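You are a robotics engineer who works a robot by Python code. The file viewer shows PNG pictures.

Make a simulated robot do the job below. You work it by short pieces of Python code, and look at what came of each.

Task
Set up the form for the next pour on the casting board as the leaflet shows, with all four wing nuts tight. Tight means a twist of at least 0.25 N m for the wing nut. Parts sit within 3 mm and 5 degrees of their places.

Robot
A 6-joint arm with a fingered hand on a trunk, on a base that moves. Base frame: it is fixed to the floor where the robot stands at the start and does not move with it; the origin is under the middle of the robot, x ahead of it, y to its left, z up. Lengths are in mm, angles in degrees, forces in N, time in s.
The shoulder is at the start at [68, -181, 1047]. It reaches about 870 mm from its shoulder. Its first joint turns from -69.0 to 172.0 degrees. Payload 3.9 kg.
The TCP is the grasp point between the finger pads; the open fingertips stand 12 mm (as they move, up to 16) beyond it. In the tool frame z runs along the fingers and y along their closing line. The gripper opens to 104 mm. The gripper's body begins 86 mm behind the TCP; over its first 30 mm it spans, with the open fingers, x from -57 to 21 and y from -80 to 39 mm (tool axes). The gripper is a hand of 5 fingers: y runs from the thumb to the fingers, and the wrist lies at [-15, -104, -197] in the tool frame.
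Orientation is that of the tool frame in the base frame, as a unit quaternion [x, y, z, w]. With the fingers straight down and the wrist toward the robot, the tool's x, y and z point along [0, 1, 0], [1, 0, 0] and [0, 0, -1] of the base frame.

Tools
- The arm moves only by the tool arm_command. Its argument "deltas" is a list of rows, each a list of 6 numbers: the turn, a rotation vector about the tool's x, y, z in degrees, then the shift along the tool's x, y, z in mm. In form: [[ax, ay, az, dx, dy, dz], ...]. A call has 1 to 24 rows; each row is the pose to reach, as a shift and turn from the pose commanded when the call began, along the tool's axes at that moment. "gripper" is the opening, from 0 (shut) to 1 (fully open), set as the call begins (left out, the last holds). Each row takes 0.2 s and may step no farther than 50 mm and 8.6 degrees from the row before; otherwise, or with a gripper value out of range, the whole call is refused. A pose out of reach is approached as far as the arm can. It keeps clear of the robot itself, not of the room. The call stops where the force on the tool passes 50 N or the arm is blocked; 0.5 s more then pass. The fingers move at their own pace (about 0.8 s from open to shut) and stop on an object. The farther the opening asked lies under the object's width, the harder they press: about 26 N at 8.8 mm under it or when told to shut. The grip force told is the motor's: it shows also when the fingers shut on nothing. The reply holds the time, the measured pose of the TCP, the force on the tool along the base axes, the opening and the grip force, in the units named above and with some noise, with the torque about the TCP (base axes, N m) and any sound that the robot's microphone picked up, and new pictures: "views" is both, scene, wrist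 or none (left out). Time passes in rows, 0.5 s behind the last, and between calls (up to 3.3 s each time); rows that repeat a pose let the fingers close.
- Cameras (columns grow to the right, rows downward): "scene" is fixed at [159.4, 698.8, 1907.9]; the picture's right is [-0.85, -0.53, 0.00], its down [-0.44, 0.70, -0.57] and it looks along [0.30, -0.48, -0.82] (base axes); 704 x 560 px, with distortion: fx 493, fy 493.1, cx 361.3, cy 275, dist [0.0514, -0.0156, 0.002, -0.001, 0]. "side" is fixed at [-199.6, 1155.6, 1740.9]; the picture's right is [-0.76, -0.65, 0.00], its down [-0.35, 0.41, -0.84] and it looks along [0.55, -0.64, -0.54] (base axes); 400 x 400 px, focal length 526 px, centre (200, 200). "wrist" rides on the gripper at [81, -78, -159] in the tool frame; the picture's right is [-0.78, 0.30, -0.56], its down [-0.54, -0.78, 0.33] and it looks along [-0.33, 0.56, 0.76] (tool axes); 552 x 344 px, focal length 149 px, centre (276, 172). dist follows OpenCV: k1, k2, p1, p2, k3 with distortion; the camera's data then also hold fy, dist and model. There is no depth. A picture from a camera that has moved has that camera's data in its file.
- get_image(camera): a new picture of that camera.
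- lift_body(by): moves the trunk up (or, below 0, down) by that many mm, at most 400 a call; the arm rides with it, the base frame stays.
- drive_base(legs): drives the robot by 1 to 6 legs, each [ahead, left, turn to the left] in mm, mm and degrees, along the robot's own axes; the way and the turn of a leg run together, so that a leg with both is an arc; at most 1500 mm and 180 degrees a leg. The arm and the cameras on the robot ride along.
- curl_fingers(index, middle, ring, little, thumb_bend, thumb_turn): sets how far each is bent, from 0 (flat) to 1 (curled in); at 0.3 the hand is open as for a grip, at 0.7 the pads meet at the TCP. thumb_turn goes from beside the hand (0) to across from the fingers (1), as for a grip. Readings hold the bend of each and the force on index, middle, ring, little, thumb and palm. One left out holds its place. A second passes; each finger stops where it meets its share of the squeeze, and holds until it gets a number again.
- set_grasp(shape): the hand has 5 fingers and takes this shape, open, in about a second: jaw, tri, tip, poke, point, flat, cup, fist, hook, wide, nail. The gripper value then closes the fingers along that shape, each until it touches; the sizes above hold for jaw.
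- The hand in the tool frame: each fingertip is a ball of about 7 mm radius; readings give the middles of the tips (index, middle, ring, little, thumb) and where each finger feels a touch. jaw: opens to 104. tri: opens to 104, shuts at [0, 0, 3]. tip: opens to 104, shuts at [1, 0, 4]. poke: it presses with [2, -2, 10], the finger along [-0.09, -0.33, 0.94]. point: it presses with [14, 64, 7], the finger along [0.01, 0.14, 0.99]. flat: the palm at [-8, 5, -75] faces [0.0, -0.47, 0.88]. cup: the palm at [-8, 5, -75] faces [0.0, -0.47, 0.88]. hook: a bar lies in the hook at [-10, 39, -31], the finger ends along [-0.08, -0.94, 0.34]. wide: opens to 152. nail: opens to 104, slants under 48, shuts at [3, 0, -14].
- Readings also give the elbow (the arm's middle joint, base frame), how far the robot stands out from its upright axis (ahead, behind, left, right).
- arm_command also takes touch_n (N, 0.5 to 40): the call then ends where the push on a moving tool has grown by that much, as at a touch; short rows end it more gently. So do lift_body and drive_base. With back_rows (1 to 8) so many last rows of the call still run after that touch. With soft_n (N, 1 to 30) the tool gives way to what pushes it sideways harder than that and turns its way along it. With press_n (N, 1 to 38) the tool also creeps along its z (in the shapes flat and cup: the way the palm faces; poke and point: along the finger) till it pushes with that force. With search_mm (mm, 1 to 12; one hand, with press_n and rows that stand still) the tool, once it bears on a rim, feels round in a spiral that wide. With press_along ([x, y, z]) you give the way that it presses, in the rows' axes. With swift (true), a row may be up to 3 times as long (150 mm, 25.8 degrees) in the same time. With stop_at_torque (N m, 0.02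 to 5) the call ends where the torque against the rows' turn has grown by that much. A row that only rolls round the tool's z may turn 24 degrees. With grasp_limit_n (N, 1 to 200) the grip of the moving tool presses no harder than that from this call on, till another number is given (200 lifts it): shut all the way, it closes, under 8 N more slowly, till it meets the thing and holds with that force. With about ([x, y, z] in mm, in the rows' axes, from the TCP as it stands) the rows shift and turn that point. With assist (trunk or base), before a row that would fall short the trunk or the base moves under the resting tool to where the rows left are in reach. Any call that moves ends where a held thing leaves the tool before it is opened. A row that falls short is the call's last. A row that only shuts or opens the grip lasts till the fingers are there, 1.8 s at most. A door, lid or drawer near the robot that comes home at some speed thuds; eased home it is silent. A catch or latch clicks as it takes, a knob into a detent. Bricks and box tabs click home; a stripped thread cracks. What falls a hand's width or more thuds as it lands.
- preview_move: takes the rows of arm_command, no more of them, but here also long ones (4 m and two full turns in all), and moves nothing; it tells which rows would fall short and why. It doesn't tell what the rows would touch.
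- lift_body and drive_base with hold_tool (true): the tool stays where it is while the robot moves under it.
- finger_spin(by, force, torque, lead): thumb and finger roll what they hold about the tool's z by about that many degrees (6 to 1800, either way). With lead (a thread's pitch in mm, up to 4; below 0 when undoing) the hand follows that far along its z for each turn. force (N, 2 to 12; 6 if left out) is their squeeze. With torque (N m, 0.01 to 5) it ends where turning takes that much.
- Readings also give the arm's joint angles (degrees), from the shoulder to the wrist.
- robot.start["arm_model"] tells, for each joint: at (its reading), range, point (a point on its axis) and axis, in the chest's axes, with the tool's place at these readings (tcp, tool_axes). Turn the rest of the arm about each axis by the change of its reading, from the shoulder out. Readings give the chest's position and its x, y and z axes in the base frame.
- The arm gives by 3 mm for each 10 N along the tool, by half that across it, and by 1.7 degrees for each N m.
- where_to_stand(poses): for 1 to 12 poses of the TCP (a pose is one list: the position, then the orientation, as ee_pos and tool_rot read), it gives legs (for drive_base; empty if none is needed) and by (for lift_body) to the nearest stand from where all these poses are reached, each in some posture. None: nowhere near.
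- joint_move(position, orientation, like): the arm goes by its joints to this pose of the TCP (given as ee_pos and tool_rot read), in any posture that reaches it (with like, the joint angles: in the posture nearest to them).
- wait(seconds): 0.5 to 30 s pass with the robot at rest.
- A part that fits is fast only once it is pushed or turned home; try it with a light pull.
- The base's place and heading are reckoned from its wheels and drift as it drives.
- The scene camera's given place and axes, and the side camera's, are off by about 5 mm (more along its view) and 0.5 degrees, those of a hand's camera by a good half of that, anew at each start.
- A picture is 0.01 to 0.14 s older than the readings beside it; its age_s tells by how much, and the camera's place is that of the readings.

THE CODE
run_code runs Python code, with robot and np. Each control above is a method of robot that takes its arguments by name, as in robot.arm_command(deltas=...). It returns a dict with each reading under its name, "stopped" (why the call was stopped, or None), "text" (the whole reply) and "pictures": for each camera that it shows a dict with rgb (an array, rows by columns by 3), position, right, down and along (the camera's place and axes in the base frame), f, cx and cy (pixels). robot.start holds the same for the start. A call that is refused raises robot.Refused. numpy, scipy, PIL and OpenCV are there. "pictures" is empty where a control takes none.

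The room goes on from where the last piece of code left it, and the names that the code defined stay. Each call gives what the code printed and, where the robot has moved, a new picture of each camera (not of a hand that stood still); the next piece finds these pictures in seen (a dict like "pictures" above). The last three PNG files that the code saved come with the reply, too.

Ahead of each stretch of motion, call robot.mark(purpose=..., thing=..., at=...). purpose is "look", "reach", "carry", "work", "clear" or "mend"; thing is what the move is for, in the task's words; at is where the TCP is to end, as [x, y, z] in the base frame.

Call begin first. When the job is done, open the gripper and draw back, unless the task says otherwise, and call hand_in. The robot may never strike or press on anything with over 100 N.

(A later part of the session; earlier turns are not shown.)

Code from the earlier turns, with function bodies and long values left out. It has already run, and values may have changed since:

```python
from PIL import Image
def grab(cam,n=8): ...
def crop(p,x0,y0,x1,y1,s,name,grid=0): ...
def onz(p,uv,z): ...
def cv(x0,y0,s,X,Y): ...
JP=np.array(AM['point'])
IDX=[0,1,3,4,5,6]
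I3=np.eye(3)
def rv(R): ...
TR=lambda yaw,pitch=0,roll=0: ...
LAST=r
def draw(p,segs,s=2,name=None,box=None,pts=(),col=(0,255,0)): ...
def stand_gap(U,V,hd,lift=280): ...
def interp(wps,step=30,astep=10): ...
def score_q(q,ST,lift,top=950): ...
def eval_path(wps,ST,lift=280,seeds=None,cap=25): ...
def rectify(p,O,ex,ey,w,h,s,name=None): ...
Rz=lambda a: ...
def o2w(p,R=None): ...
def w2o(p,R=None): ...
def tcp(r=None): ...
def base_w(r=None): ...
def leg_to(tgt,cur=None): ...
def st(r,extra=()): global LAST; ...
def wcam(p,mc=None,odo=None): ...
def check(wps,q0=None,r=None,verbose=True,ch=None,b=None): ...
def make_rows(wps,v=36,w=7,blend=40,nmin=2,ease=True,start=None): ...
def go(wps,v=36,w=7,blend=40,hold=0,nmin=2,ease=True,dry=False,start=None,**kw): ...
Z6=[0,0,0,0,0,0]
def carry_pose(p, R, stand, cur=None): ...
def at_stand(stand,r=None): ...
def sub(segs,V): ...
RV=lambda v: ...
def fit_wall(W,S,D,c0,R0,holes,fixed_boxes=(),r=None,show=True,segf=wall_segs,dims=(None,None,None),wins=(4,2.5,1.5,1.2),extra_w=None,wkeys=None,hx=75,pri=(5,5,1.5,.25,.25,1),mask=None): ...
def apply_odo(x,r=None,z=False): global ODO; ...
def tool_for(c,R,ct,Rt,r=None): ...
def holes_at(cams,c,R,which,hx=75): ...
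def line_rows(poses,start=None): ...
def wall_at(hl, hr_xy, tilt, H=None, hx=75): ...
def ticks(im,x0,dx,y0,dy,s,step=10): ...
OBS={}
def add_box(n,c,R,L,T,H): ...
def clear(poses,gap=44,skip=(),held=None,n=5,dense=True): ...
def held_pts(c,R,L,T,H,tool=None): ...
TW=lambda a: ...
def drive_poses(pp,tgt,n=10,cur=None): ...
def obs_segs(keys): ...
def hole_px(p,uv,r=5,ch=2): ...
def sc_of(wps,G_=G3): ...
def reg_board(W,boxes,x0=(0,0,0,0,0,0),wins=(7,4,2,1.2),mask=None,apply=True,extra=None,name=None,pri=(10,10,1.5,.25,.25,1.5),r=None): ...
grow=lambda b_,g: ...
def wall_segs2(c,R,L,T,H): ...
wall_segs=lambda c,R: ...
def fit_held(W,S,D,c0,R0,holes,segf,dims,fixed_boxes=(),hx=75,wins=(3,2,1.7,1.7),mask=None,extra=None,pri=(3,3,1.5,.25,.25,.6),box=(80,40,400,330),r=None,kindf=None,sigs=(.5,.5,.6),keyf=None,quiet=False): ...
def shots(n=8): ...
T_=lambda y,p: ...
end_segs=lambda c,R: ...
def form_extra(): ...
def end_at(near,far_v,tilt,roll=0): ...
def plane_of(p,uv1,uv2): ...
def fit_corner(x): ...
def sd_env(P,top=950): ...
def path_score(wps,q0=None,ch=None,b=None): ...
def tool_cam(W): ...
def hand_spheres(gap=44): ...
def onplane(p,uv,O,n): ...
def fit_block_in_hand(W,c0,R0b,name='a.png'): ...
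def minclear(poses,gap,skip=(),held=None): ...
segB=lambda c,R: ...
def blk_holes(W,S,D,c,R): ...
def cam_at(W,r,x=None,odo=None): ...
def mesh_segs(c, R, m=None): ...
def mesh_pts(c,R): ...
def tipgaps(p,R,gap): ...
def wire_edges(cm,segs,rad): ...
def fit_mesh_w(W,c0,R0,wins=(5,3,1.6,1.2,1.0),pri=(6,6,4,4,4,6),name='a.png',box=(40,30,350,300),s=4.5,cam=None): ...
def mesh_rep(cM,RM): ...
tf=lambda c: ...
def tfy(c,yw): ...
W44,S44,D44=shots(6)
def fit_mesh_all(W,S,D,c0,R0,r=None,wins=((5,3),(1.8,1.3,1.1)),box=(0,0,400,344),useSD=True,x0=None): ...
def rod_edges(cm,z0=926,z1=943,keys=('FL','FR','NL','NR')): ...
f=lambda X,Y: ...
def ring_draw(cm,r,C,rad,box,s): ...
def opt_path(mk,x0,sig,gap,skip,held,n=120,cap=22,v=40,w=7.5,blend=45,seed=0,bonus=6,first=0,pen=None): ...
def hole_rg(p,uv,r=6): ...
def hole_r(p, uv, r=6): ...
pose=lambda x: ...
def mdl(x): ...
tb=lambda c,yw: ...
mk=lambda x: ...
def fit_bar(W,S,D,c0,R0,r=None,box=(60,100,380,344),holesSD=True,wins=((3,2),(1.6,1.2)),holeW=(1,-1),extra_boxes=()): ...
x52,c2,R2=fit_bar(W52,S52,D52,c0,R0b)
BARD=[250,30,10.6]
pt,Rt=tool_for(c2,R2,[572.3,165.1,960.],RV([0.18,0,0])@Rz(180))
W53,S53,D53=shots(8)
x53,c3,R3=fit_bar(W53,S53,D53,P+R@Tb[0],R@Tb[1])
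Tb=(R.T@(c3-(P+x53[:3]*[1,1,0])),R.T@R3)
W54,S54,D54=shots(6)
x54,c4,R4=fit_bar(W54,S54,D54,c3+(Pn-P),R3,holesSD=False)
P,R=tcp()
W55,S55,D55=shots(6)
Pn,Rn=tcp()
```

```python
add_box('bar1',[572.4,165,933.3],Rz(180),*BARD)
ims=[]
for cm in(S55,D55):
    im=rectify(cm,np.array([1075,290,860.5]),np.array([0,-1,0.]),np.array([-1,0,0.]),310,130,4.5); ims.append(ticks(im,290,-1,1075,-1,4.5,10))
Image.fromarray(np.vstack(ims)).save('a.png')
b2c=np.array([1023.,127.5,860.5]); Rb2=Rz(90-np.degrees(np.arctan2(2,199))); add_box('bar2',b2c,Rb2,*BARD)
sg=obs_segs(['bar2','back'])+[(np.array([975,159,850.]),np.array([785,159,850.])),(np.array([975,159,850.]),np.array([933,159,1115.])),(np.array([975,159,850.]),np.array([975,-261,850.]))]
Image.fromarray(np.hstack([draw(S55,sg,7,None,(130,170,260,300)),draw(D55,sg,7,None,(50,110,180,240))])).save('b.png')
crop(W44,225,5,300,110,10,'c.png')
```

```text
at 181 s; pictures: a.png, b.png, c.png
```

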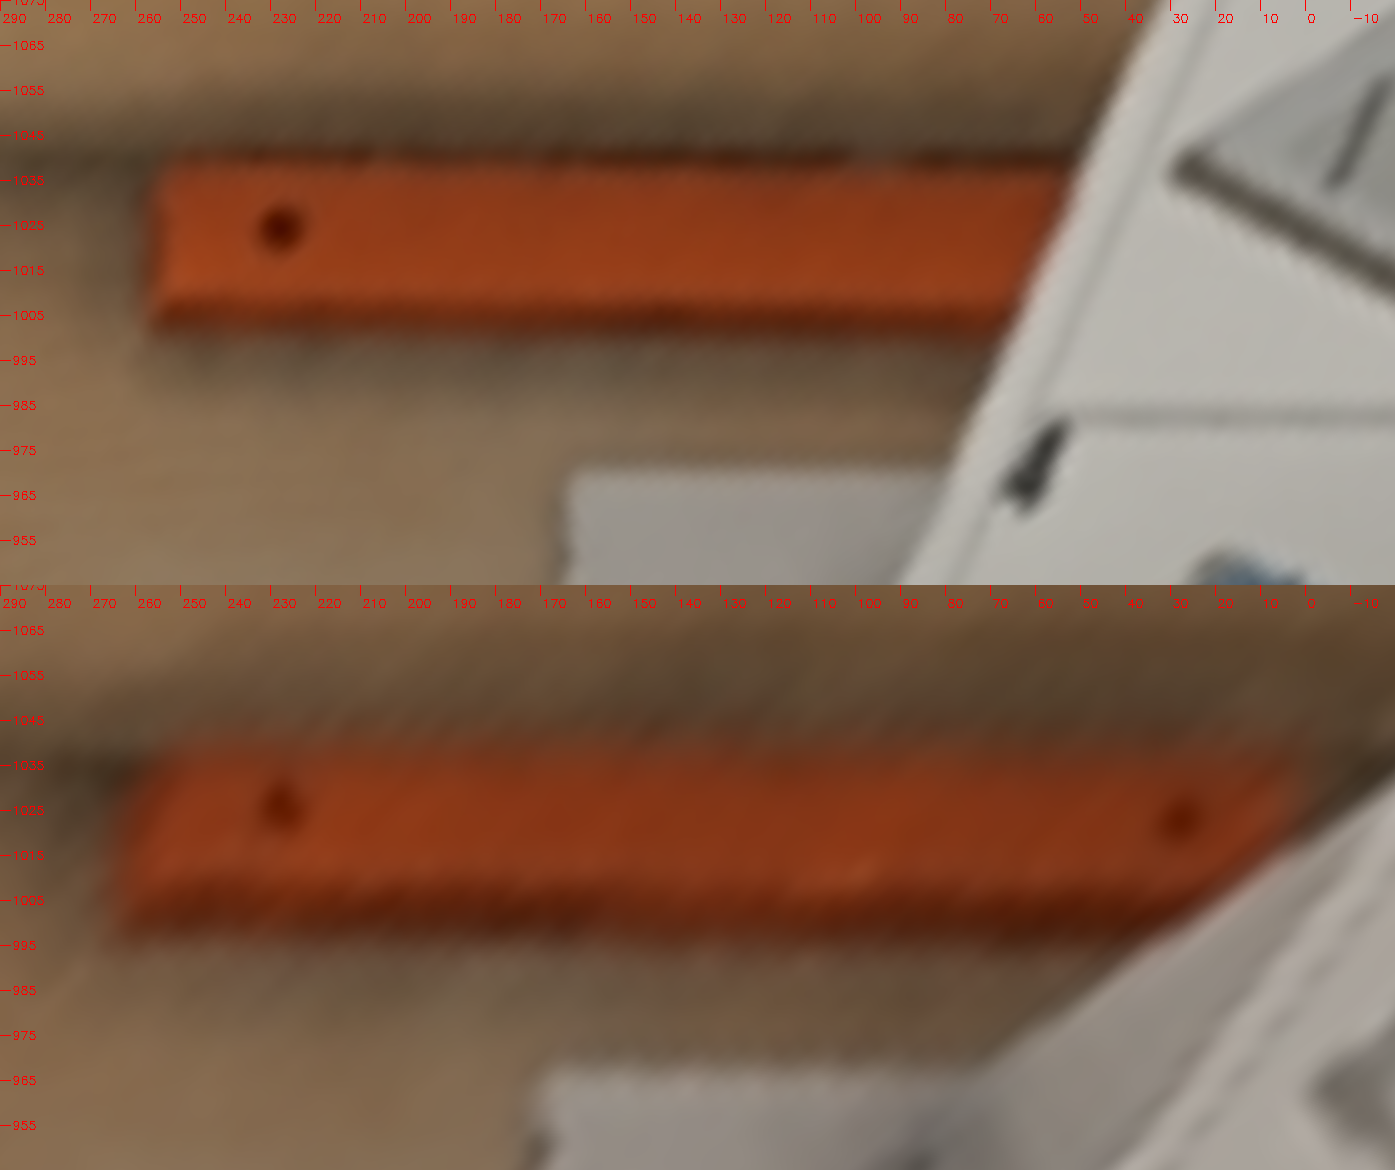

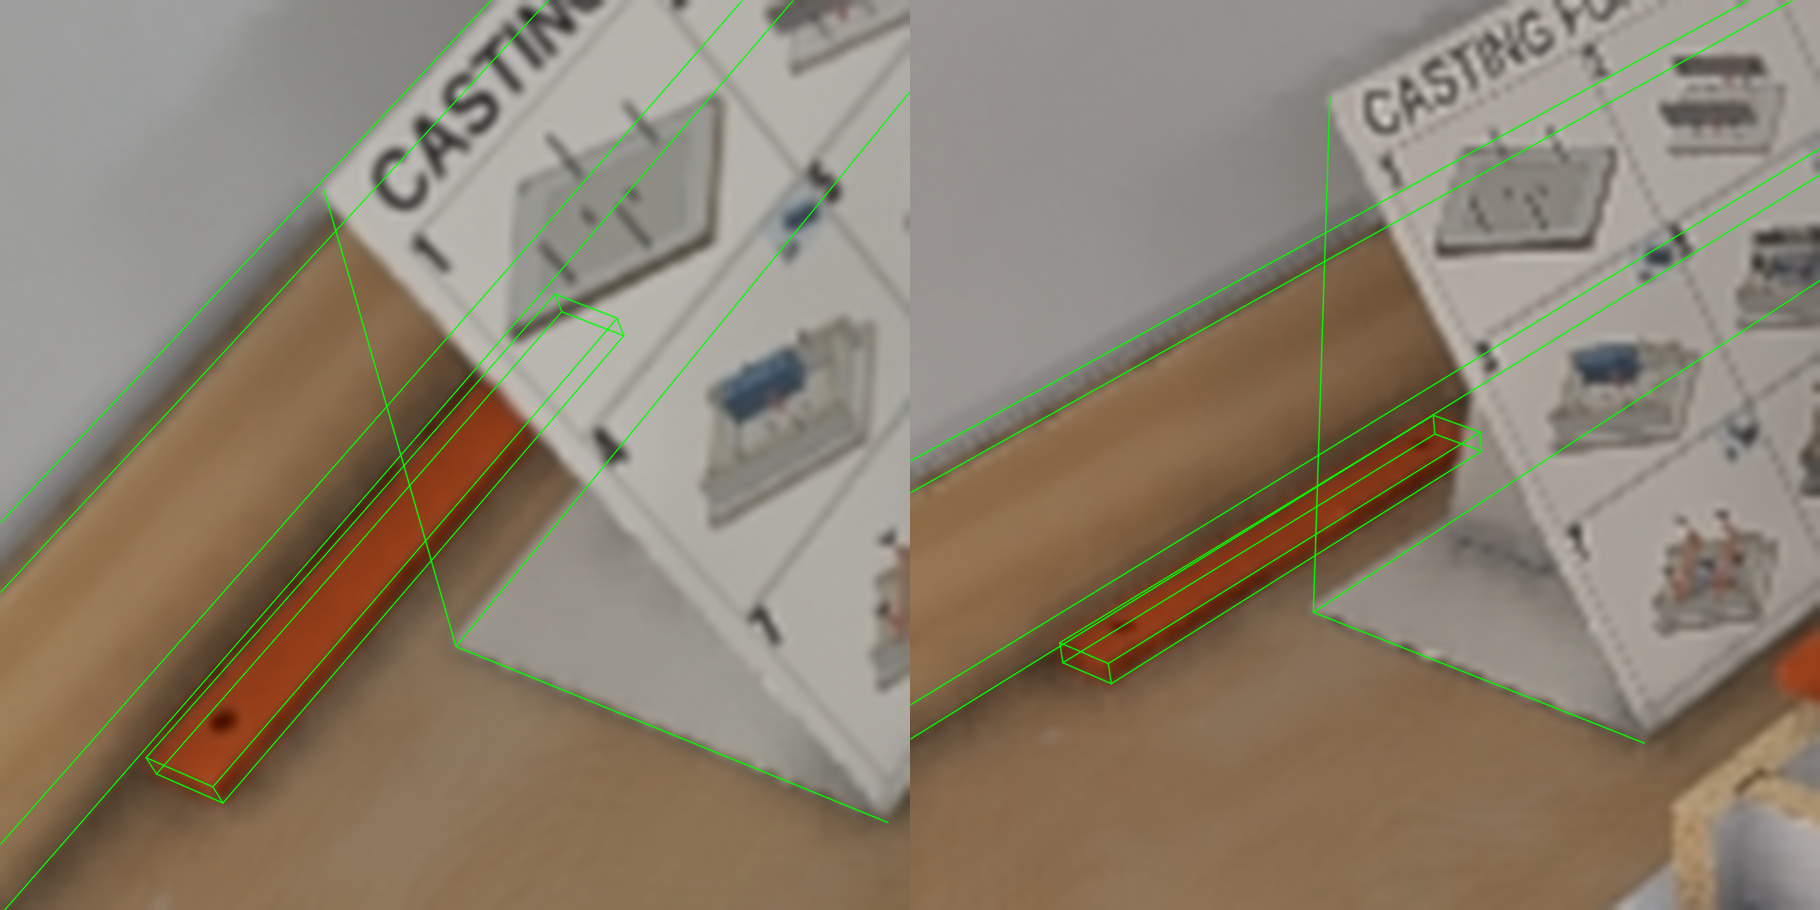

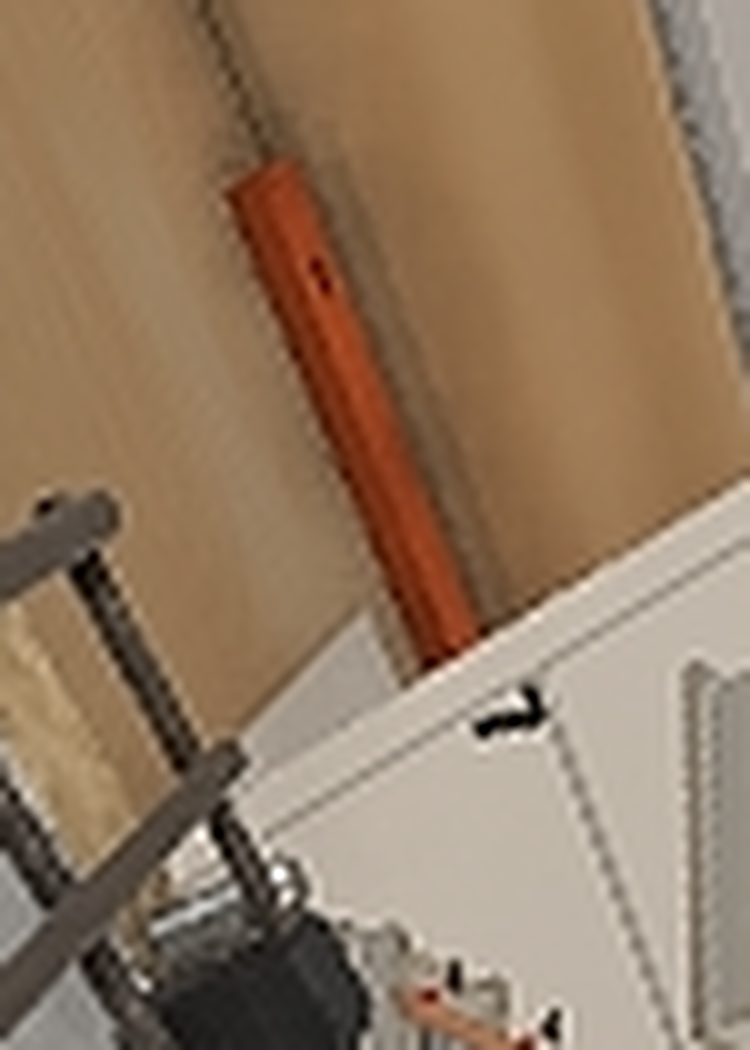

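```python
print(JP[1])
OBS['stand']=(np.array([880,-51,851.5]),I3,[95,210,1.5]); OBS['post']=(np.array([920,-51,960.]),I3,[50,110,110]); OBS['back']=(np.array([1058.5,70,906.]),I3,[10,520,56])
GW=np.array([[u,v,h] for u in range(40,261,10) for v in range(-100,701,20) for h in range(-20,101,5)],float)
for lift in(280,200,120):
    G_=GW[stand_gap(*GW.T,lift=lift)>22]
    for yw in(0,-20):
        Rd=TR(yw,0,-4); tip=np.array([0,57,4.]); s=np.array([1024,227,865.])-Rd@tip; e=np.array([965,390,865.])-TR(0,0,-4)@tip; g=np.array([990,292,862.])
        o=eval_path([(s+[0,0,40],Rd),(s,Rd),(e,TR(0,0,-4)),(g+[0,0,25],TR(12)),(g,TR(12))],G_,lift); m=o[0].max(1); print(lift,yw,len(G_),(m>3).sum(),(m>8).sum())
        for i in np.argsort(-m)[:3]: j=o[0][i].argmax(); print('     ',G_[i],m[i].round(1),o[1][i,j,IDX].round(0),o[2][i,j,IDX].round(0),stand_gap(*G_[i][:,None],lift=lift).round(0))
print(TR(0,0,-4)@[0,0,1])
```

```text
[  39.6 -177.8    1.6]
280 0 13815 203 190
      [200.  60.  80.] 8.9 [-13.  60.  73.  21. -58.  85.] [ 21.  46.  40.  17. -45.  47.] [33.]
      [200. 160.  70.] 8.9 [-14.  59.  77.  20. -55.  79.] [ 16.  45.  51.  20. -47.  43.] [24.]
      [180. 120.  75.] 8.9 [-11.  60.  71.  21. -54.  79.] [ 24.  45.  36.  20. -42.  39.] [48.]
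280 -20 13815 332 318
      [210. 160.  80.] 23.1 [-35.  73.  81.  32. -62. 116.] [-16.  60.  64.  31. -41.  68.] [23.]
      [200. 120.  85.] 23.1 [-37.  74.  77.  36. -61. 117.] [-15.  60.  59.  33. -40.  68.] [39.]
      [190. 180.  80.] 23.1 [-39.  75.  77.  35. -57. 116.] [-14.  60.  59.  35. -37.  62.] [43.]
200 0 13346 234 91
      [140. 140.  70.] 8.9 [ -2.  68.  73.  31. -58.  69.] [ 36.  49.  40.  23. -52.  29.] [78.]
      [160.  20.  80.] 8.9 [ -1.  67.  72.  29. -63.  77.] [ 41.  49.  32.  16. -51.  37.] [70.]
      [180. -40.  85.] 8.9 [ -1.  67.  72.  28. -67.  81.] [ 42.  49.  29.  13. -51.  41.] [58.]
200 -20 13346 444 284
      [140. 360.  60.] 23.0 [-17.  77.  73.  39. -54.  85.] [ 13.  61.  53.  48. -46.  22.] [34.]
      [130. 380.  60.] 23.0 [-17.  77.  69.  41. -51.  82.] [ 18.  61.  46.  51. -45.  14.] [34.]
      [120. 320.  65.] 23.0 [-15.  76.  68.  40. -55.  84.] [ 19.  61.  44.  48. -45.  18.] [72.]
120 0 12818 72 15
      [170. 240.  55.] 8.8 [ -8.  85.  92.  44. -57.  75.] [-49. 120.  78.  65. -17.  88.] [33.]
      [160. 120.  65.] 8.8 [-22.  97.  89.  50. -52.  91.] [-55. 123.  71.  79. -18.  87.] [48.]
      [180. 220.  55.] 8.8 [-18.  95.  95.  46. -52.  86.] [-49. 121.  80.  62. -18.  94.] [23.]
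120 -20 12818 286 146
      [180. 180.  65.] 22.1 [-13.  90.  92.  46. -73. 102.] [-36. 104.  82.  59. -31.  84.] [28.]
      [190. 120.  70.] 20.2 [-15.  92.  92.  48. -75. 107.] [-35. 103.  82.  58. -35.  88.] [23.]
      [160. 140.  70.] 19.8 [-17.  93.  86.  50. -69. 103.] [-40. 106.  75.  67. -28.  81.] [53.]
[ 0.07  0.   -1.  ]
at 181 s; pictures: none, as the robot has not moved
```

```python
def drag_sim(path,c,th,step=2.):
    # quasi-static bar pulled at its left hole (ellipsoid limit surface), th = direction of the bar's long axis
    rho2=72.**2; out=[]; p=np.array(path[0],float); c=np.array(c,float)
    for q in path[1:]:
        q=np.array(q,float); n=int(np.ceil(np.linalg.norm(q-p)/step)); d=(q-p)/n
        for k in range(n):
            r=p-c; rp=np.array([-r[1],r[0]]); v=np.linalg.solve(np.eye(2)+np.outer(rp,rp)/rho2,d); w=rp@v/rho2; th+=np.degrees(w); p=p+d
            c=p-99.5*np.array([np.cos(np.radians(th)),np.sin(np.radians(th))]); ax=np.array([np.cos(np.radians(th)),np.sin(np.radians(th))]); nn=np.array([-ax[1],ax[0]])
            cor=np.array([c+a*125*ax+b*15*nn for a in(1,-1) for b in(1,-1)]); l=(np.array([975,159])-c); out.append((cor[:,0].max(),np.hypot(max(abs(l@ax)-125,0),max(abs(l@nn)-15,0))))
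    out=np.array(out); return c.round(0),round(th-90,1),'max U',out[:,0].max().round(0),'gap to stand',out[:,1].min().round(0)
for path in([(1024,227),(965,390)],[(1024,227),(1000,300),(930,390)],[(1024,227),(985,390)],[(1024,227),(950,420)],[(1024,227),(980,370)]): print(path,drag_sim(path,b2c[:2],89.4))
G_=GW[stand_gap(*GW.T)>25]; d=np.hypot(G_[:,0]-93,G_[:,1]-364)+5*np.abs(G_[:,2]-25)
pl=eval_path([(np.array([573,16,975.]),TR(90)),(np.array([573,16,936.]),TR(90))],G_)[0].max(1)
for yw in(-20,-35):
    Rd=TR(yw,0,-4); s=np.array([1024,227,865.])-Rd@tip; e=np.array([965,390,865.])-TR(-5,0,-4)@tip; g=np.array([990,293,862.])
    o=eval_path([(s+[0,0,40],Rd),(s,Rd),(e,TR(-5,0,-4)),(g+[0,0,25],TR(14)),(g,TR(14))],G_); m=o[0].max(1); print(yw)
    for i in sorted(np.where(m>12)[0],key=lambda i:d[i])[:4]: j=o[0][i].argmax(); print('   near',G_[i],m[i].round(1),pl[i].round(0),o[1][i,j,IDX].round(0),o[2][i,j,IDX].round(0),stand_gap(*G_[i][:,None]).round(0))
    mm=np.minimum(m,pl)
    for i in np.argsort(-mm)[:4]: print('   both',G_[i],m[i].round(1),pl[i].round(0))
```

```text
[(1024, 227), (965, 390)] (array([988., 293.]), np.float64(13.4), 'max U', np.float64(1042.0), 'gap to stand', np.float64(26.0))
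[(1024, 227), (1000, 300), (930, 390)] (array([969., 298.]), np.float64(23.0), 'max U', np.float64(1044.0), 'gap to stand', np.float64(26.0))
[(1024, 227), (985, 390)] (array([1000.,  292.]), np.float64(8.8), 'max U', np.float64(1041.0), 'gap to stand', np.float64(28.0))
[(1024, 227), (950, 420)] (array([976., 324.]), np.float64(15.4), 'max U', np.float64(1042.0), 'gap to stand', np.float64(25.0))
[(1024, 227), (980, 370)] (array([998., 272.]), np.float64(10.5), 'max U', np.float64(1042.0), 'gap to stand', np.float64(27.0))
-20
   near [170. 320.  55.] 16.0 -99.0 [ 16.  44.  58.   6. -60.  65.] [ 34.  41.  31.  29. -39.   8.] [32.]
   near [190. 300.  50.] 20.3 -99.0 [ 23.  35.  58.  -3. -63.  62.] [ 36.  34.  36.  21. -42.  12.] [30.]
   near [160. 340.  60.] 17.9 -99.0 [  3.  54.  60.  16. -57.  72.] [ 25.  49.  33.  40. -38.   8.] [28.]
   near [170. 300.  55.] 12.5 -99.0 [ 19.  42.  56.   3. -61.  65.] [ 38.  39.  27.  26. -38.   8.] [44.]
   both [  40. -100.  -20.] -99.0 -99.0
   both [  40. -100.  -15.] -99.0 -99.0
   both [  40. -100.  -10.] -99.0 -99.0
   both [  40. -100.   -5.] -99.0 -99.0
-35
   near [170. 320.  55.] 13.8 -99.0 [ 29.  38.  44.  -7. -65.  75.] [ 34.  41.  31.  29. -39.   8.] [32.]
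   near [190. 300.  50.] 16.0 -99.0 [ 34.  30.  44. -14. -67.  74.] [ 36.  34.  36.  21. -42.  12.] [30.]
   near [160. 340.  60.] 17.9 -99.0 [ 19.  47.  47.   4. -65.  78.] [ 25.  49.  33.  40. -38.   8.] [28.]
   near [160. 320.  60.] 15.6 -99.0 [ 23.  44.  45.   1. -65.  78.] [ 29.  47.  31.  36. -38.   9.] [40.]
   both [  40. -100.  -20.] -99.0 -99.0
   both [  40. -100.  -15.] -99.0 -99.0
   both [  40. -100.  -10.] -99.0 -99.0
   both [  40. -100.   -5.] -99.0 -99.0
at 181 s; pictures: none, as the robot has not moved
```

```python
GF=np.array([[u,v,h] for u in range(150,206,5) for v in range(270,351,10) for h in np.arange(47.5,66,2.5)],float); GF=GF[stand_gap(*GF.T)>32]
Rd=TR(-20,0,-4); s=np.array([1024,227,865.])-Rd@tip; Re=TR(-3,0,-4); e=np.array([960,392,865.])-Re@tip; g=np.array([986,295,862.])
o=eval_path([(s+[0,0,40],Rd),(s,Rd),(e,Re),(g+[0,0,25],TR(14)),(g,TR(14))],GF); m=o[0].max(1); d=np.hypot(GF[:,0]-93,GF[:,1]-364)+5*np.abs(GF[:,2]-25)
for i in np.argsort(-(m-d/25))[:5]: print(GF[i],m[i].round(1),stand_gap(*GF[i][:,None]).round(0))
ST2=tuple(GF[np.argmax(m-d/25)]); p0,R0=tcp(); res=[]
for U_,V_ in((600,165),(640,165),(640,120),(680,120),(680,165)):
    for yw in(20,40,60,80):
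        pe=(np.array([U_,V_,980.]),TR(yw)); rows,poses=make_rows([(p0+[0,0,30],R0),pe],36,8,20,2,True,None); s_,qs=path_score([tcp()]+poses)
        if s_<0: continue
        e_=carry_pose(*pe,base_w(),cur=ST2); w2=[e_,(s+[-40,25,75],Rd),(s+[0,0,30],Rd)]; s3,_=path_score(w2,q0=qs[-1],ch=at_stand(ST2),b=np.array(ST2,float))
        res.append((round(s_,1),round(s3,1),U_,V_,yw,len(rows),e_[0].round(),minclear(interp(w2,15,5),104,('bar2',))))
for r_ in sorted(res,key=lambda r:-min(r[0],r[1]))[:8]: print(r_)
```

```text
[165. 320.  60.] 22.9 [36.]
[160.  330.   62.5] 22.9 [34.]
[165. 310.  60.] 22.9 [42.]
[160.  320.   62.5] 22.9 [40.]
[170. 310.  60.] 22.9 [38.]
(np.float64(34.8), np.float64(33.1), 680, 165, 40, 9, array([760., 493., 980.]), (np.float64(8.18866930232116), 'back'))
(np.float64(30.5), np.float64(33.0), 680, 165, 20, 11, array([760., 493., 980.]), (np.float64(8.18866930232116), 'back'))
(np.float64(34.1), -99, 600, 165, 80, 4, array([694., 447., 980.]), (np.float64(8.18866930232116), 'back'))
(np.float64(20.0), -99, 640, 165, 40, 9, array([727., 470., 980.]), (np.float64(8.18866930232116), 'back'))
(np.float64(34.4), -99, 640, 165, 60, 6, array([727., 470., 980.]), (np.float64(8.18866930232116), 'back'))
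(np.float64(36.3), -99, 640, 165, 80, 5, array([727., 470., 980.]), (np.float64(8.18866930232116), 'back'))
(np.float64(16.5), -99, 640, 120, 60, 6, array([753., 433., 980.]), (np.float64(8.18866930232116), 'back'))
(np.float64(36.2), -99, 640, 120, 80, 5, array([753., 433., 980.]), (np.float64(8.18866930232116), 'back'))
at 181 s; pictures: none, as the robot has not moved
```

```python
ST2=(165,315,60); res=[]
for U_,V_ in((680,165),(700,130),(720,100),(720,60),(700,90),(740,120),(740,60)):
    for yw in(-10,5,20,40):
        pe=(np.array([U_,V_,975.]),TR(yw)); rows,poses=make_rows([(p0+[4,0,32],TR(86)),pe],38,8,20,2,True,None); s_,qs=path_score([tcp()]+poses)
        if s_<0: continue
        e_=carry_pose(*pe,base_w(),cur=ST2); w2=[(s+[-30,20,60],Rd),(s+[0,0,25],Rd)]; rows2,poses2=make_rows(w2,38,8,30,2,True,e_); s3,_=path_score([e_]+poses2,q0=qs[-1],ch=at_stand(ST2),b=np.array(ST2,float))
        sw=[carry_pose(*pe,base_w(),cur=base_w()+(np.array(ST2)-base_w())*t) for t in np.linspace(0,1,10)]
        if s3>0: res.append((len(rows)+len(rows2),round(s_,1),round(s3,1),U_,V_,yw,e_[0].round(),minclear(sw,42,('bar2',)),minclear(interp(poses[1:],15,5),42,('bar2',))))
for r_ in sorted(res,key=lambda r:r[0]-min(r[1],r[2],20)/3)[:8]: print(r_)
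```

```text
(23, np.float64(29.6), np.float64(38.0), 700, 130, 20, array([796., 471., 975.]), (np.float64(26.3562066617462), 'rodFL'), (np.float64(15.383861143610034), 'rodFL'))
(23, np.float64(30.8), np.float64(38.0), 720, 100, 20, array([830., 458., 975.]), (np.float64(34.12244185125434), 'leaflet'), (np.float64(15.61181163561902), 'rodFL'))
(23, np.float64(33.5), np.float64(38.0), 740, 120, 20, array([834., 485., 975.]), (np.float64(23.958323507412835), 'leaflet'), (np.float64(14.629563612679135), 'rodFL'))
(23, np.float64(31.2), np.float64(38.0), 740, 60, 20, array([869., 436., 975.]), (np.float64(-6.160011871488202), 'leaflet'), (np.float64(19.394694272235387), 'rodFL'))
(24, np.float64(30.1), np.float64(33.5), 680, 165, 20, array([760., 488., 975.]), (np.float64(22.78224195410939), 'rodFL'), (np.float64(17.389028954369596), 'rodFL'))
(24, np.float64(32.8), np.float64(37.0), 680, 165, 40, array([760., 488., 975.]), (np.float64(20.956467258315968), 'rodFL'), (np.float64(19.751344350979995), 'rodFL'))
(24, np.float64(33.6), np.float64(34.8), 700, 130, 40, array([796., 471., 975.]), (np.float64(31.615247997389822), 'bar1'), (np.float64(15.434338414372064), 'rodFL'))
(24, np.float64(34.3), np.float64(34.5), 720, 100, 40, array([830., 458., 975.]), (np.float64(31.587652637320033), 'leaflet'), (np.float64(15.560109999055882), 'rodFL'))
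at 181 s; pictures: none, as the robot has not moved
```

```python
pe=(np.array([720,100,982.]),TR(20)); rows,poses=make_rows([(p0+[4,0,35],TR(86)),pe],38,8,20,2,True,None); qs=check([tcp()]+poses); dpz=drive_poses(pe,ST2); clear(dpz,gap=42)
bs_=np.array([base_w()+(np.array(ST2)-base_w())*t for t in np.linspace(0,1,8)]); print(score_q(np.tile(qs[-1],(8,1)),bs_,280).min(0))
pv=robot.preview_move(deltas=[Z6]*2+rows)['text']; assert pv.startswith('every'),pv
robot.mark(purpose='clear',thing='first clamp bar',at=w2o(pe[0]).tolist())
st(robot.arm_command(deltas=[Z6]*2+rows,gripper=0.42))
W56,S56,D56=shots(4)
if LAST['stopped'] is None:
    robot.mark(purpose='reach',thing='second clamp bar',at=w2o(s).tolist())
    st(robot.drive_base(legs=[leg_to(ST2)]))
W57,S57,D57=shots(6); draw(wcam(W57),obs_segs(['bar2','back','stand','leaflet','board','bar1']),2.6,'a.png'); draw(S56,obs_segs(['bar1']),7,'b.png',(260,225,410,370))
```

```text
check: joint margin 33, self 198 mm, room 133 mm, |q6| 36 end q [ -1.  58.  99.  49. -58.  15.]
  least gap of the base 39
  clear: [('leaflet', 34, [-43, 30, -13]), ('bar1', 47, [0, -28, 3]), ('wF', 50, [0, -28, 3]), ('rodFL', 56, [0, -28, 3]), ('rodFR', 73, [0, -28, 3])]
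[ 44.63 108.01  80.03  49.91]
stop: None | t 184.5 | tcp [719.2 101.8 981.7] ypr [20.36  0.43 -0.27] | F [0.4, 0.0, 1.2] M [-0.02, -0.02, 0.0] | gap 42.1 grip 0.1 [0.1, 0.0, 0.0, 0.0, 0.0, 0.0] | q [-1.1, 58.2, 0.0, 99.9, 49.4, -57.8, 15.4] | base [ 93.5 363.6  25.1]
    joints allow a turn about the tool's z of : [120.0, -90.0]
stop: None | t 187.1 | tcp [827.3 464.2 980. ] ypr [55.91  0.39 -0.14] | F [-0.4, 0.5, -0.2] M [-0.02, 0.0, 0.01] | gap 42.1 grip 0.0 [0.1, 0.0, 0.1, 0.0, 0.1, 0.0] | q [-1.2, 58.3, 0.0, 99.9, 49.3, -57.7, 15.4] | base [170.5 320.5  60.5]
at 187 s; pictures: scene, wrist, side, a.png, b.png
```

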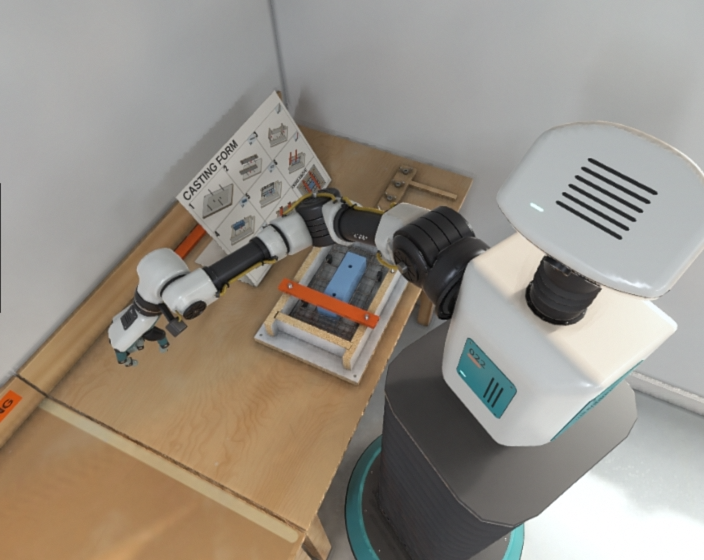

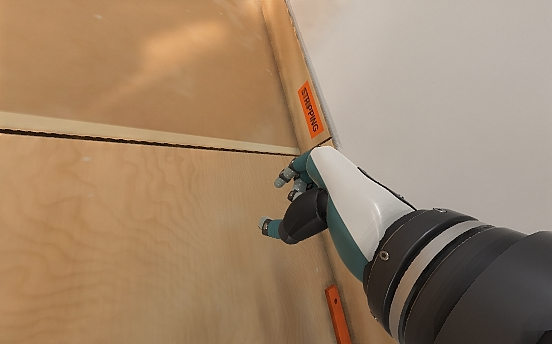

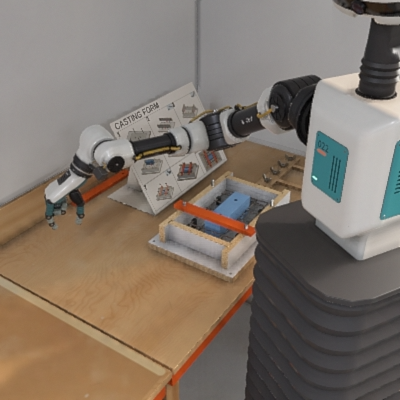

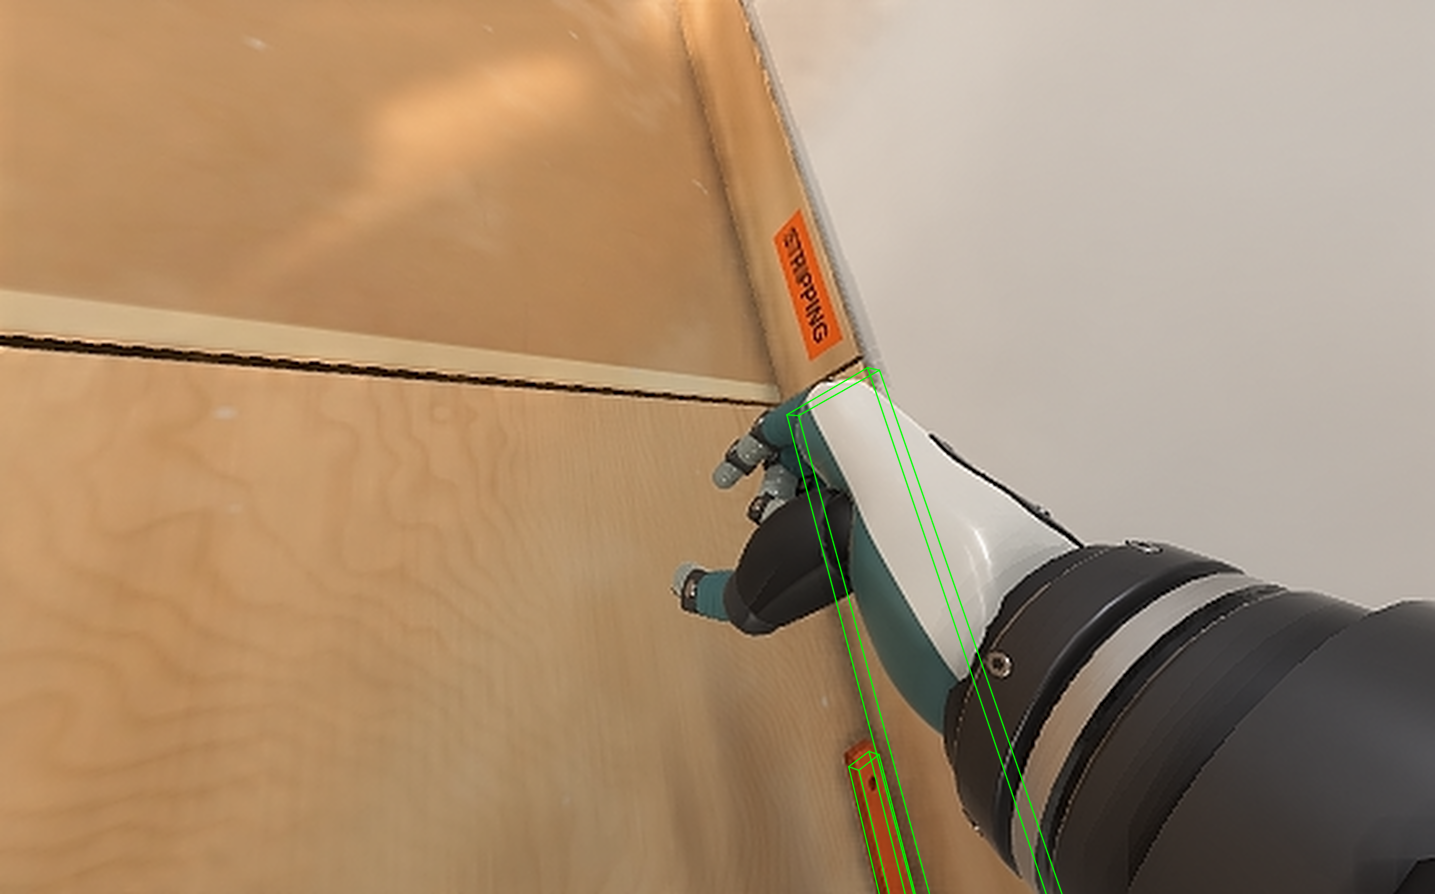

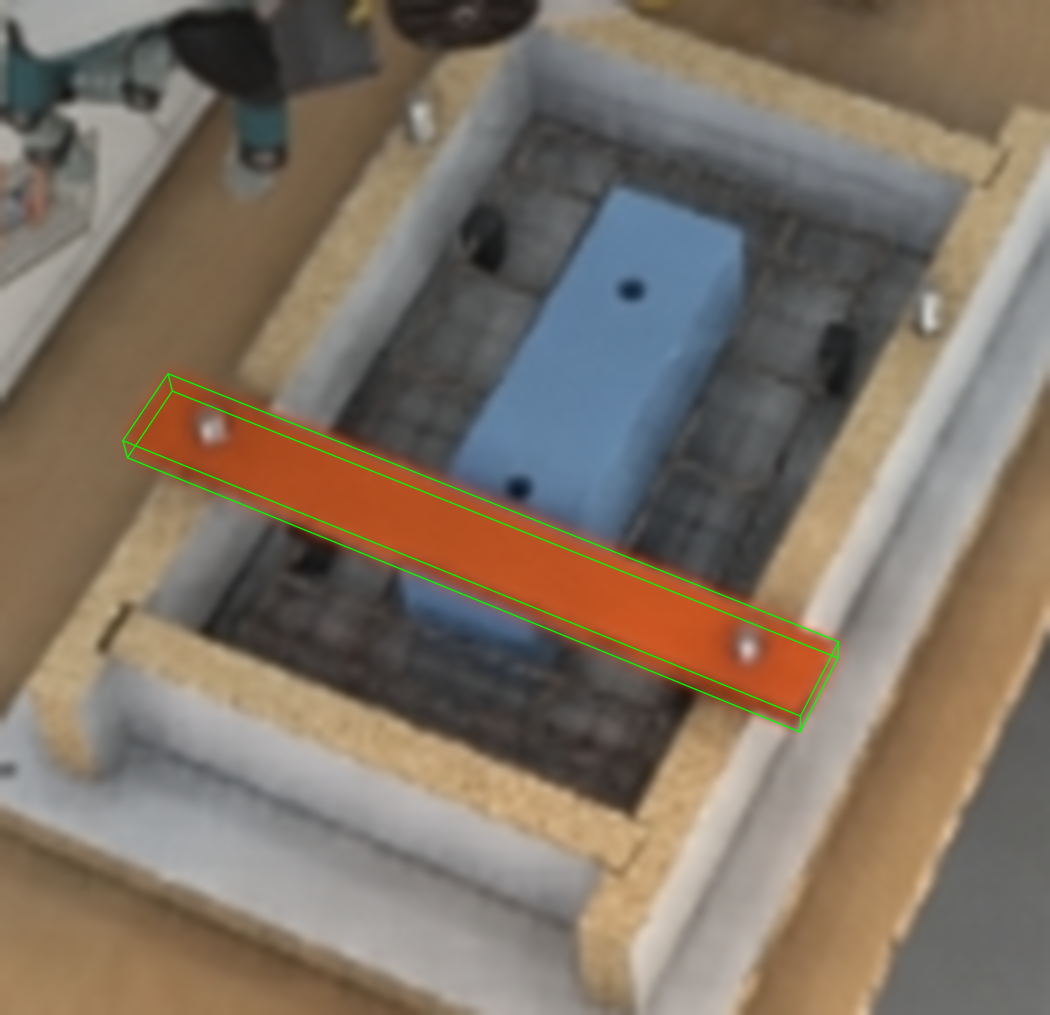

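```python
cw=wcam(W57); hh=onz(cw,hole_rg(W57,cv(0,0,2.6,872,783),2),860.5+1.4*0); print(hh); H2=np.array([1024.2,227.3,860.5])
apply_odo(np.r_[(H2-hh)[:2]*.8,0,0,0,0]); print(tcp()[0],base_w())
Rd=TR(-20,0,-4); tip=np.array([-.5,59,4.]); s=H2+[0,0,6]-Rd@tip
wps=[(s+[-45,45,70],TR(-10,0,-4)),(s+[-14,6,30],Rd)]
rows,poses=make_rows(wps,38,8,30,2,True,None); clear([tcp()]+poses,gap=104,skip=('bar2',))
go(wps,v=38,w=8,blend=30,gripper=1.0,hold=1); print(LAST['fingertips'])
W58,S58,D58=shots(6); draw(wcam(W58),obs_segs(['bar2','back','stand','leaflet']),4,'a.png',(100,60,440,344))
```

```text
[1021.75  238.55  860.5 ]
[829.25 455.16 980.  ] [172.45 311.55  60.47]
  clear: [('back', 24, [6, 64, -24]), ('table', 32, [0, -60, 3]), ('roomB', 39, [6, 64, -24]), ('leaflet', 52, [-41, -40, -124]), ('stand', 66, [-43, 60, -13])]
  check: joint margin 45, self 191 mm, room 88 mm, |q6| 52 end q [  0.  51.  69.  12. -63.  78.]
stop: None | t 190.5 | tcp [955.3 255.3 897.2] ypr [-20.13   0.14  -4.06] | F [0.4, 0.0, 0.5] M [0.0, 0.03, 0.04] | gap 95.0 grip 0.1 [0.0, 0.0, 0.0, 0.1, 0.1, 0.0] | q [-0.6, 51.8, 0.0, 70.2, 12.0, -63.8, 79.4] | base [172.5 311.5  60.5]
    joints allow a turn about the tool's z of : [50.0, -50.0]
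[[0.2, 53.6, 4.0], [-9.3, -4.0, -47.7], [-25.1, -7.6, -55.5], [-36.2, -8.5, -62.6], [0.8, -60.2, 2.1]]
at 194 s; pictures: scene, wrist, side, a.png
```

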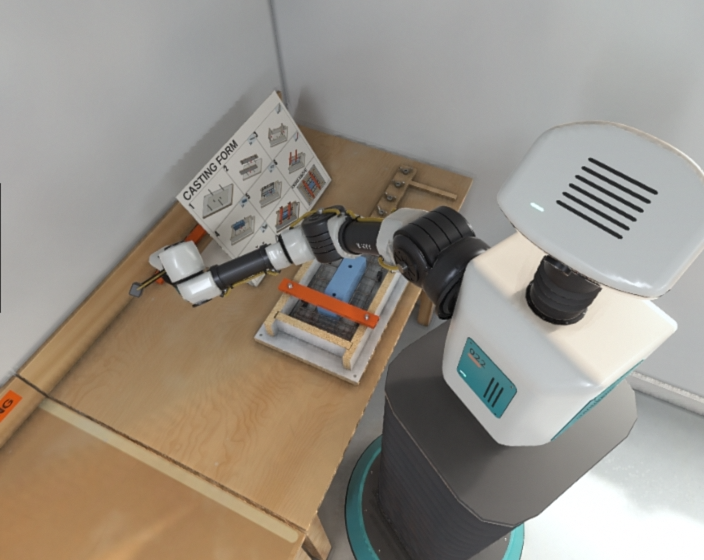

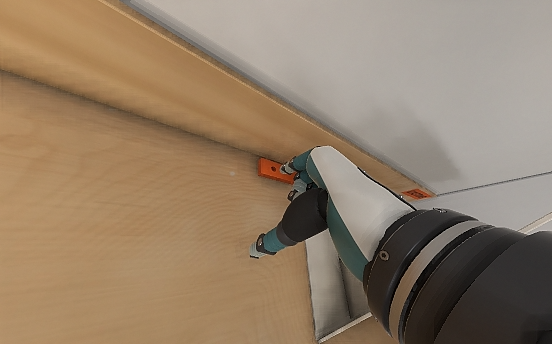

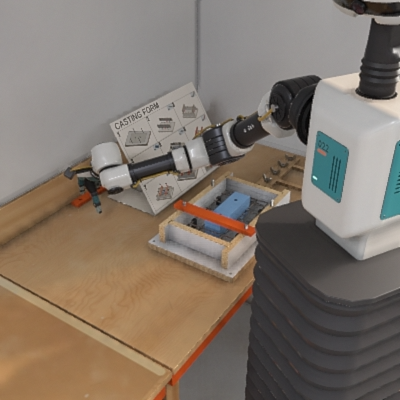

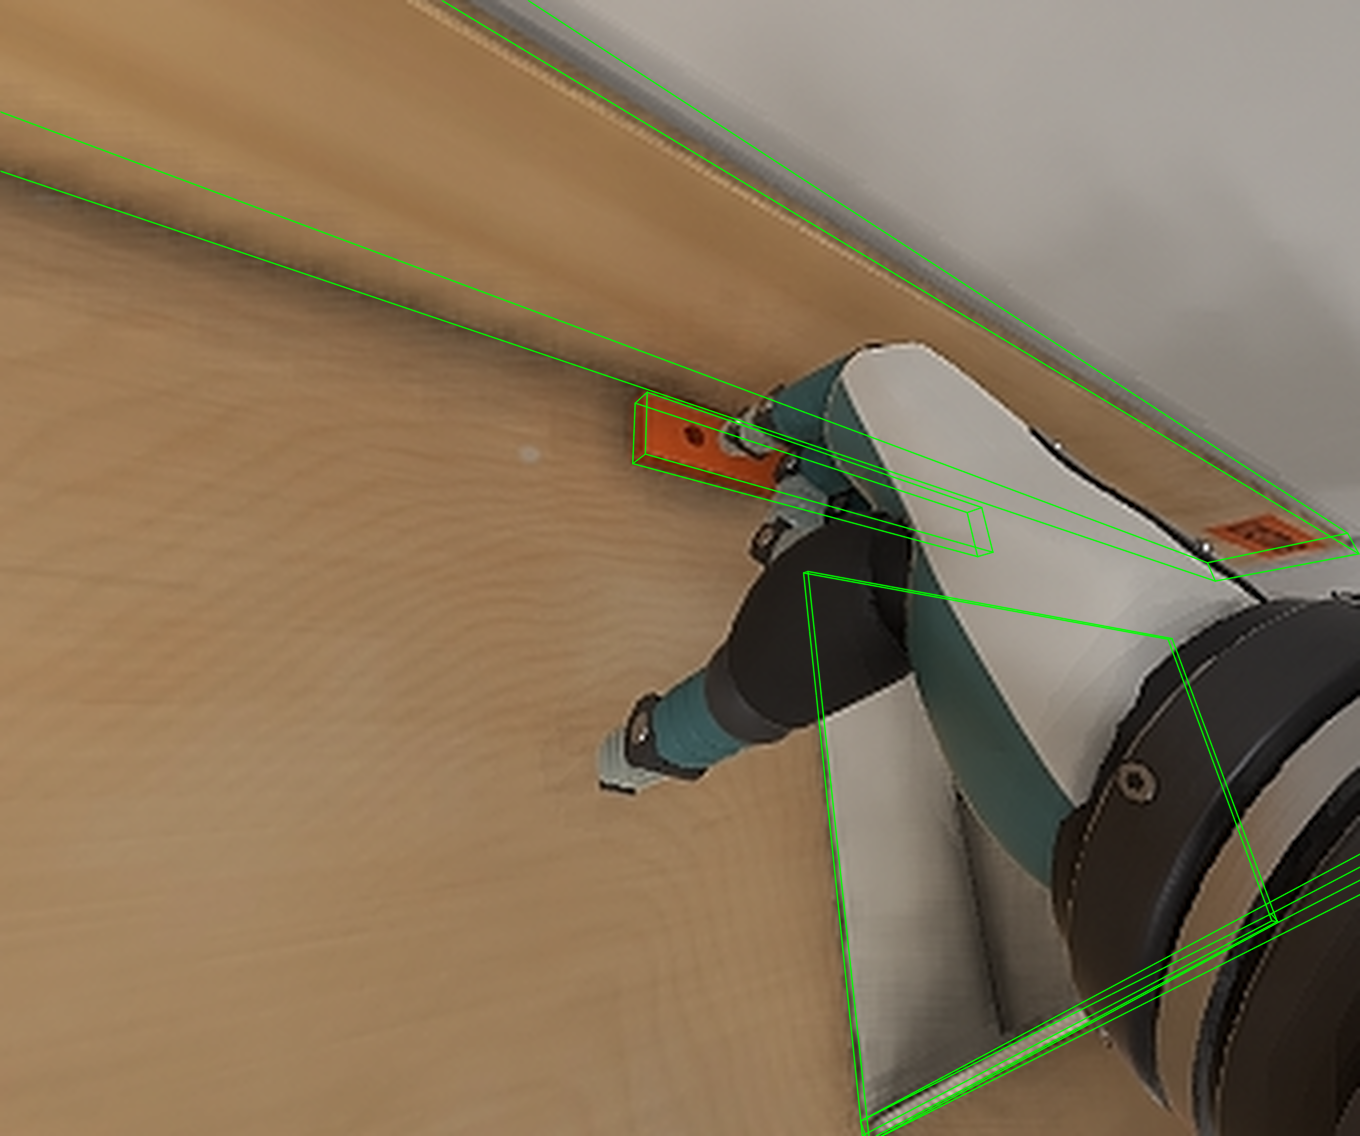

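```python
cw=wcam(W58); hh=onz(cw,hole_rg(W58,cv(100,60,4,694,434),4),859.2); print(hh)
t=robot.preview_move(deltas=[Z6])['text']; ft=np.array(eval(t.split('(base frame): ')[1].split('\n')[0])); P,R=tcp(); print([(R.T@(o2w(f_)-P)).round(1) for f_ in ft[[0,4]]])
tip=R.T@(o2w(ft[0])-P); tip=np.array([0,np.clip(tip[1],53.6,59),4.]); Rd=TR(-20,0,-2); s=np.r_[hh[:2],859.2+7]-Rd@tip; print(tip,s)
st(robot.arm_command(deltas=line_rows([(s+d,Rd) for d in([-7,3,18],[-1,.5,9],[0,0,4],[0,0,1],[0,0,-1.5],[0,0,-4],[0,0,-6])]),touch_n=3),extra=('fingertips',))
W59=grab('wrist',5); crop(W59,240,140,320,210,14,'a.png')
```

```text
[1026.01  226.91  859.2 ]
[array([-1.6, 53.8,  3. ]), array([ -1.3, -60.4,   0.9])]
[ 0.   53.77  4.  ] [975.39 245.33 868.32]
stop: stopped in row 7: the force on the tool changed by as much as was asked; the commanded pose now lies on the row's line, as far along as the tool got | t 199.0 | tcp [975.8 245.7 867.9] ypr [-20.13   0.01  -2.2 ] | F [0.0, -0.9, -0.1] M [-0.04, -0.05, 0.0] | gap 98.9 grip 0.0 [0.5, 0.0, 0.0, 0.0, 0.1, 0.0] | q [9.0, 47.5, 0.0, 54.9, 10.4, -56.3, 71.0] | base [172.5 311.5  60.5]
    fingertips : [[-0.2, 60.0, 2.1], [-9.3, -4.0, -47.7], [-25.1, -7.6, -55.5], [-36.2, -8.5, -62.6], [0.8, -60.2, 2.1]]
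    touch : [[0.4, 59.5, 7.9], None, None, None, None]
    joints allow a turn about the tool's z of : [30.0, -50.0]
    stopped in row 7 : the force on the tool changed by as much as was asked; the commanded pose now lies on the row's line, as far along as the tool got
at 199 s; pictures: scene, wrist, side, a.png
```

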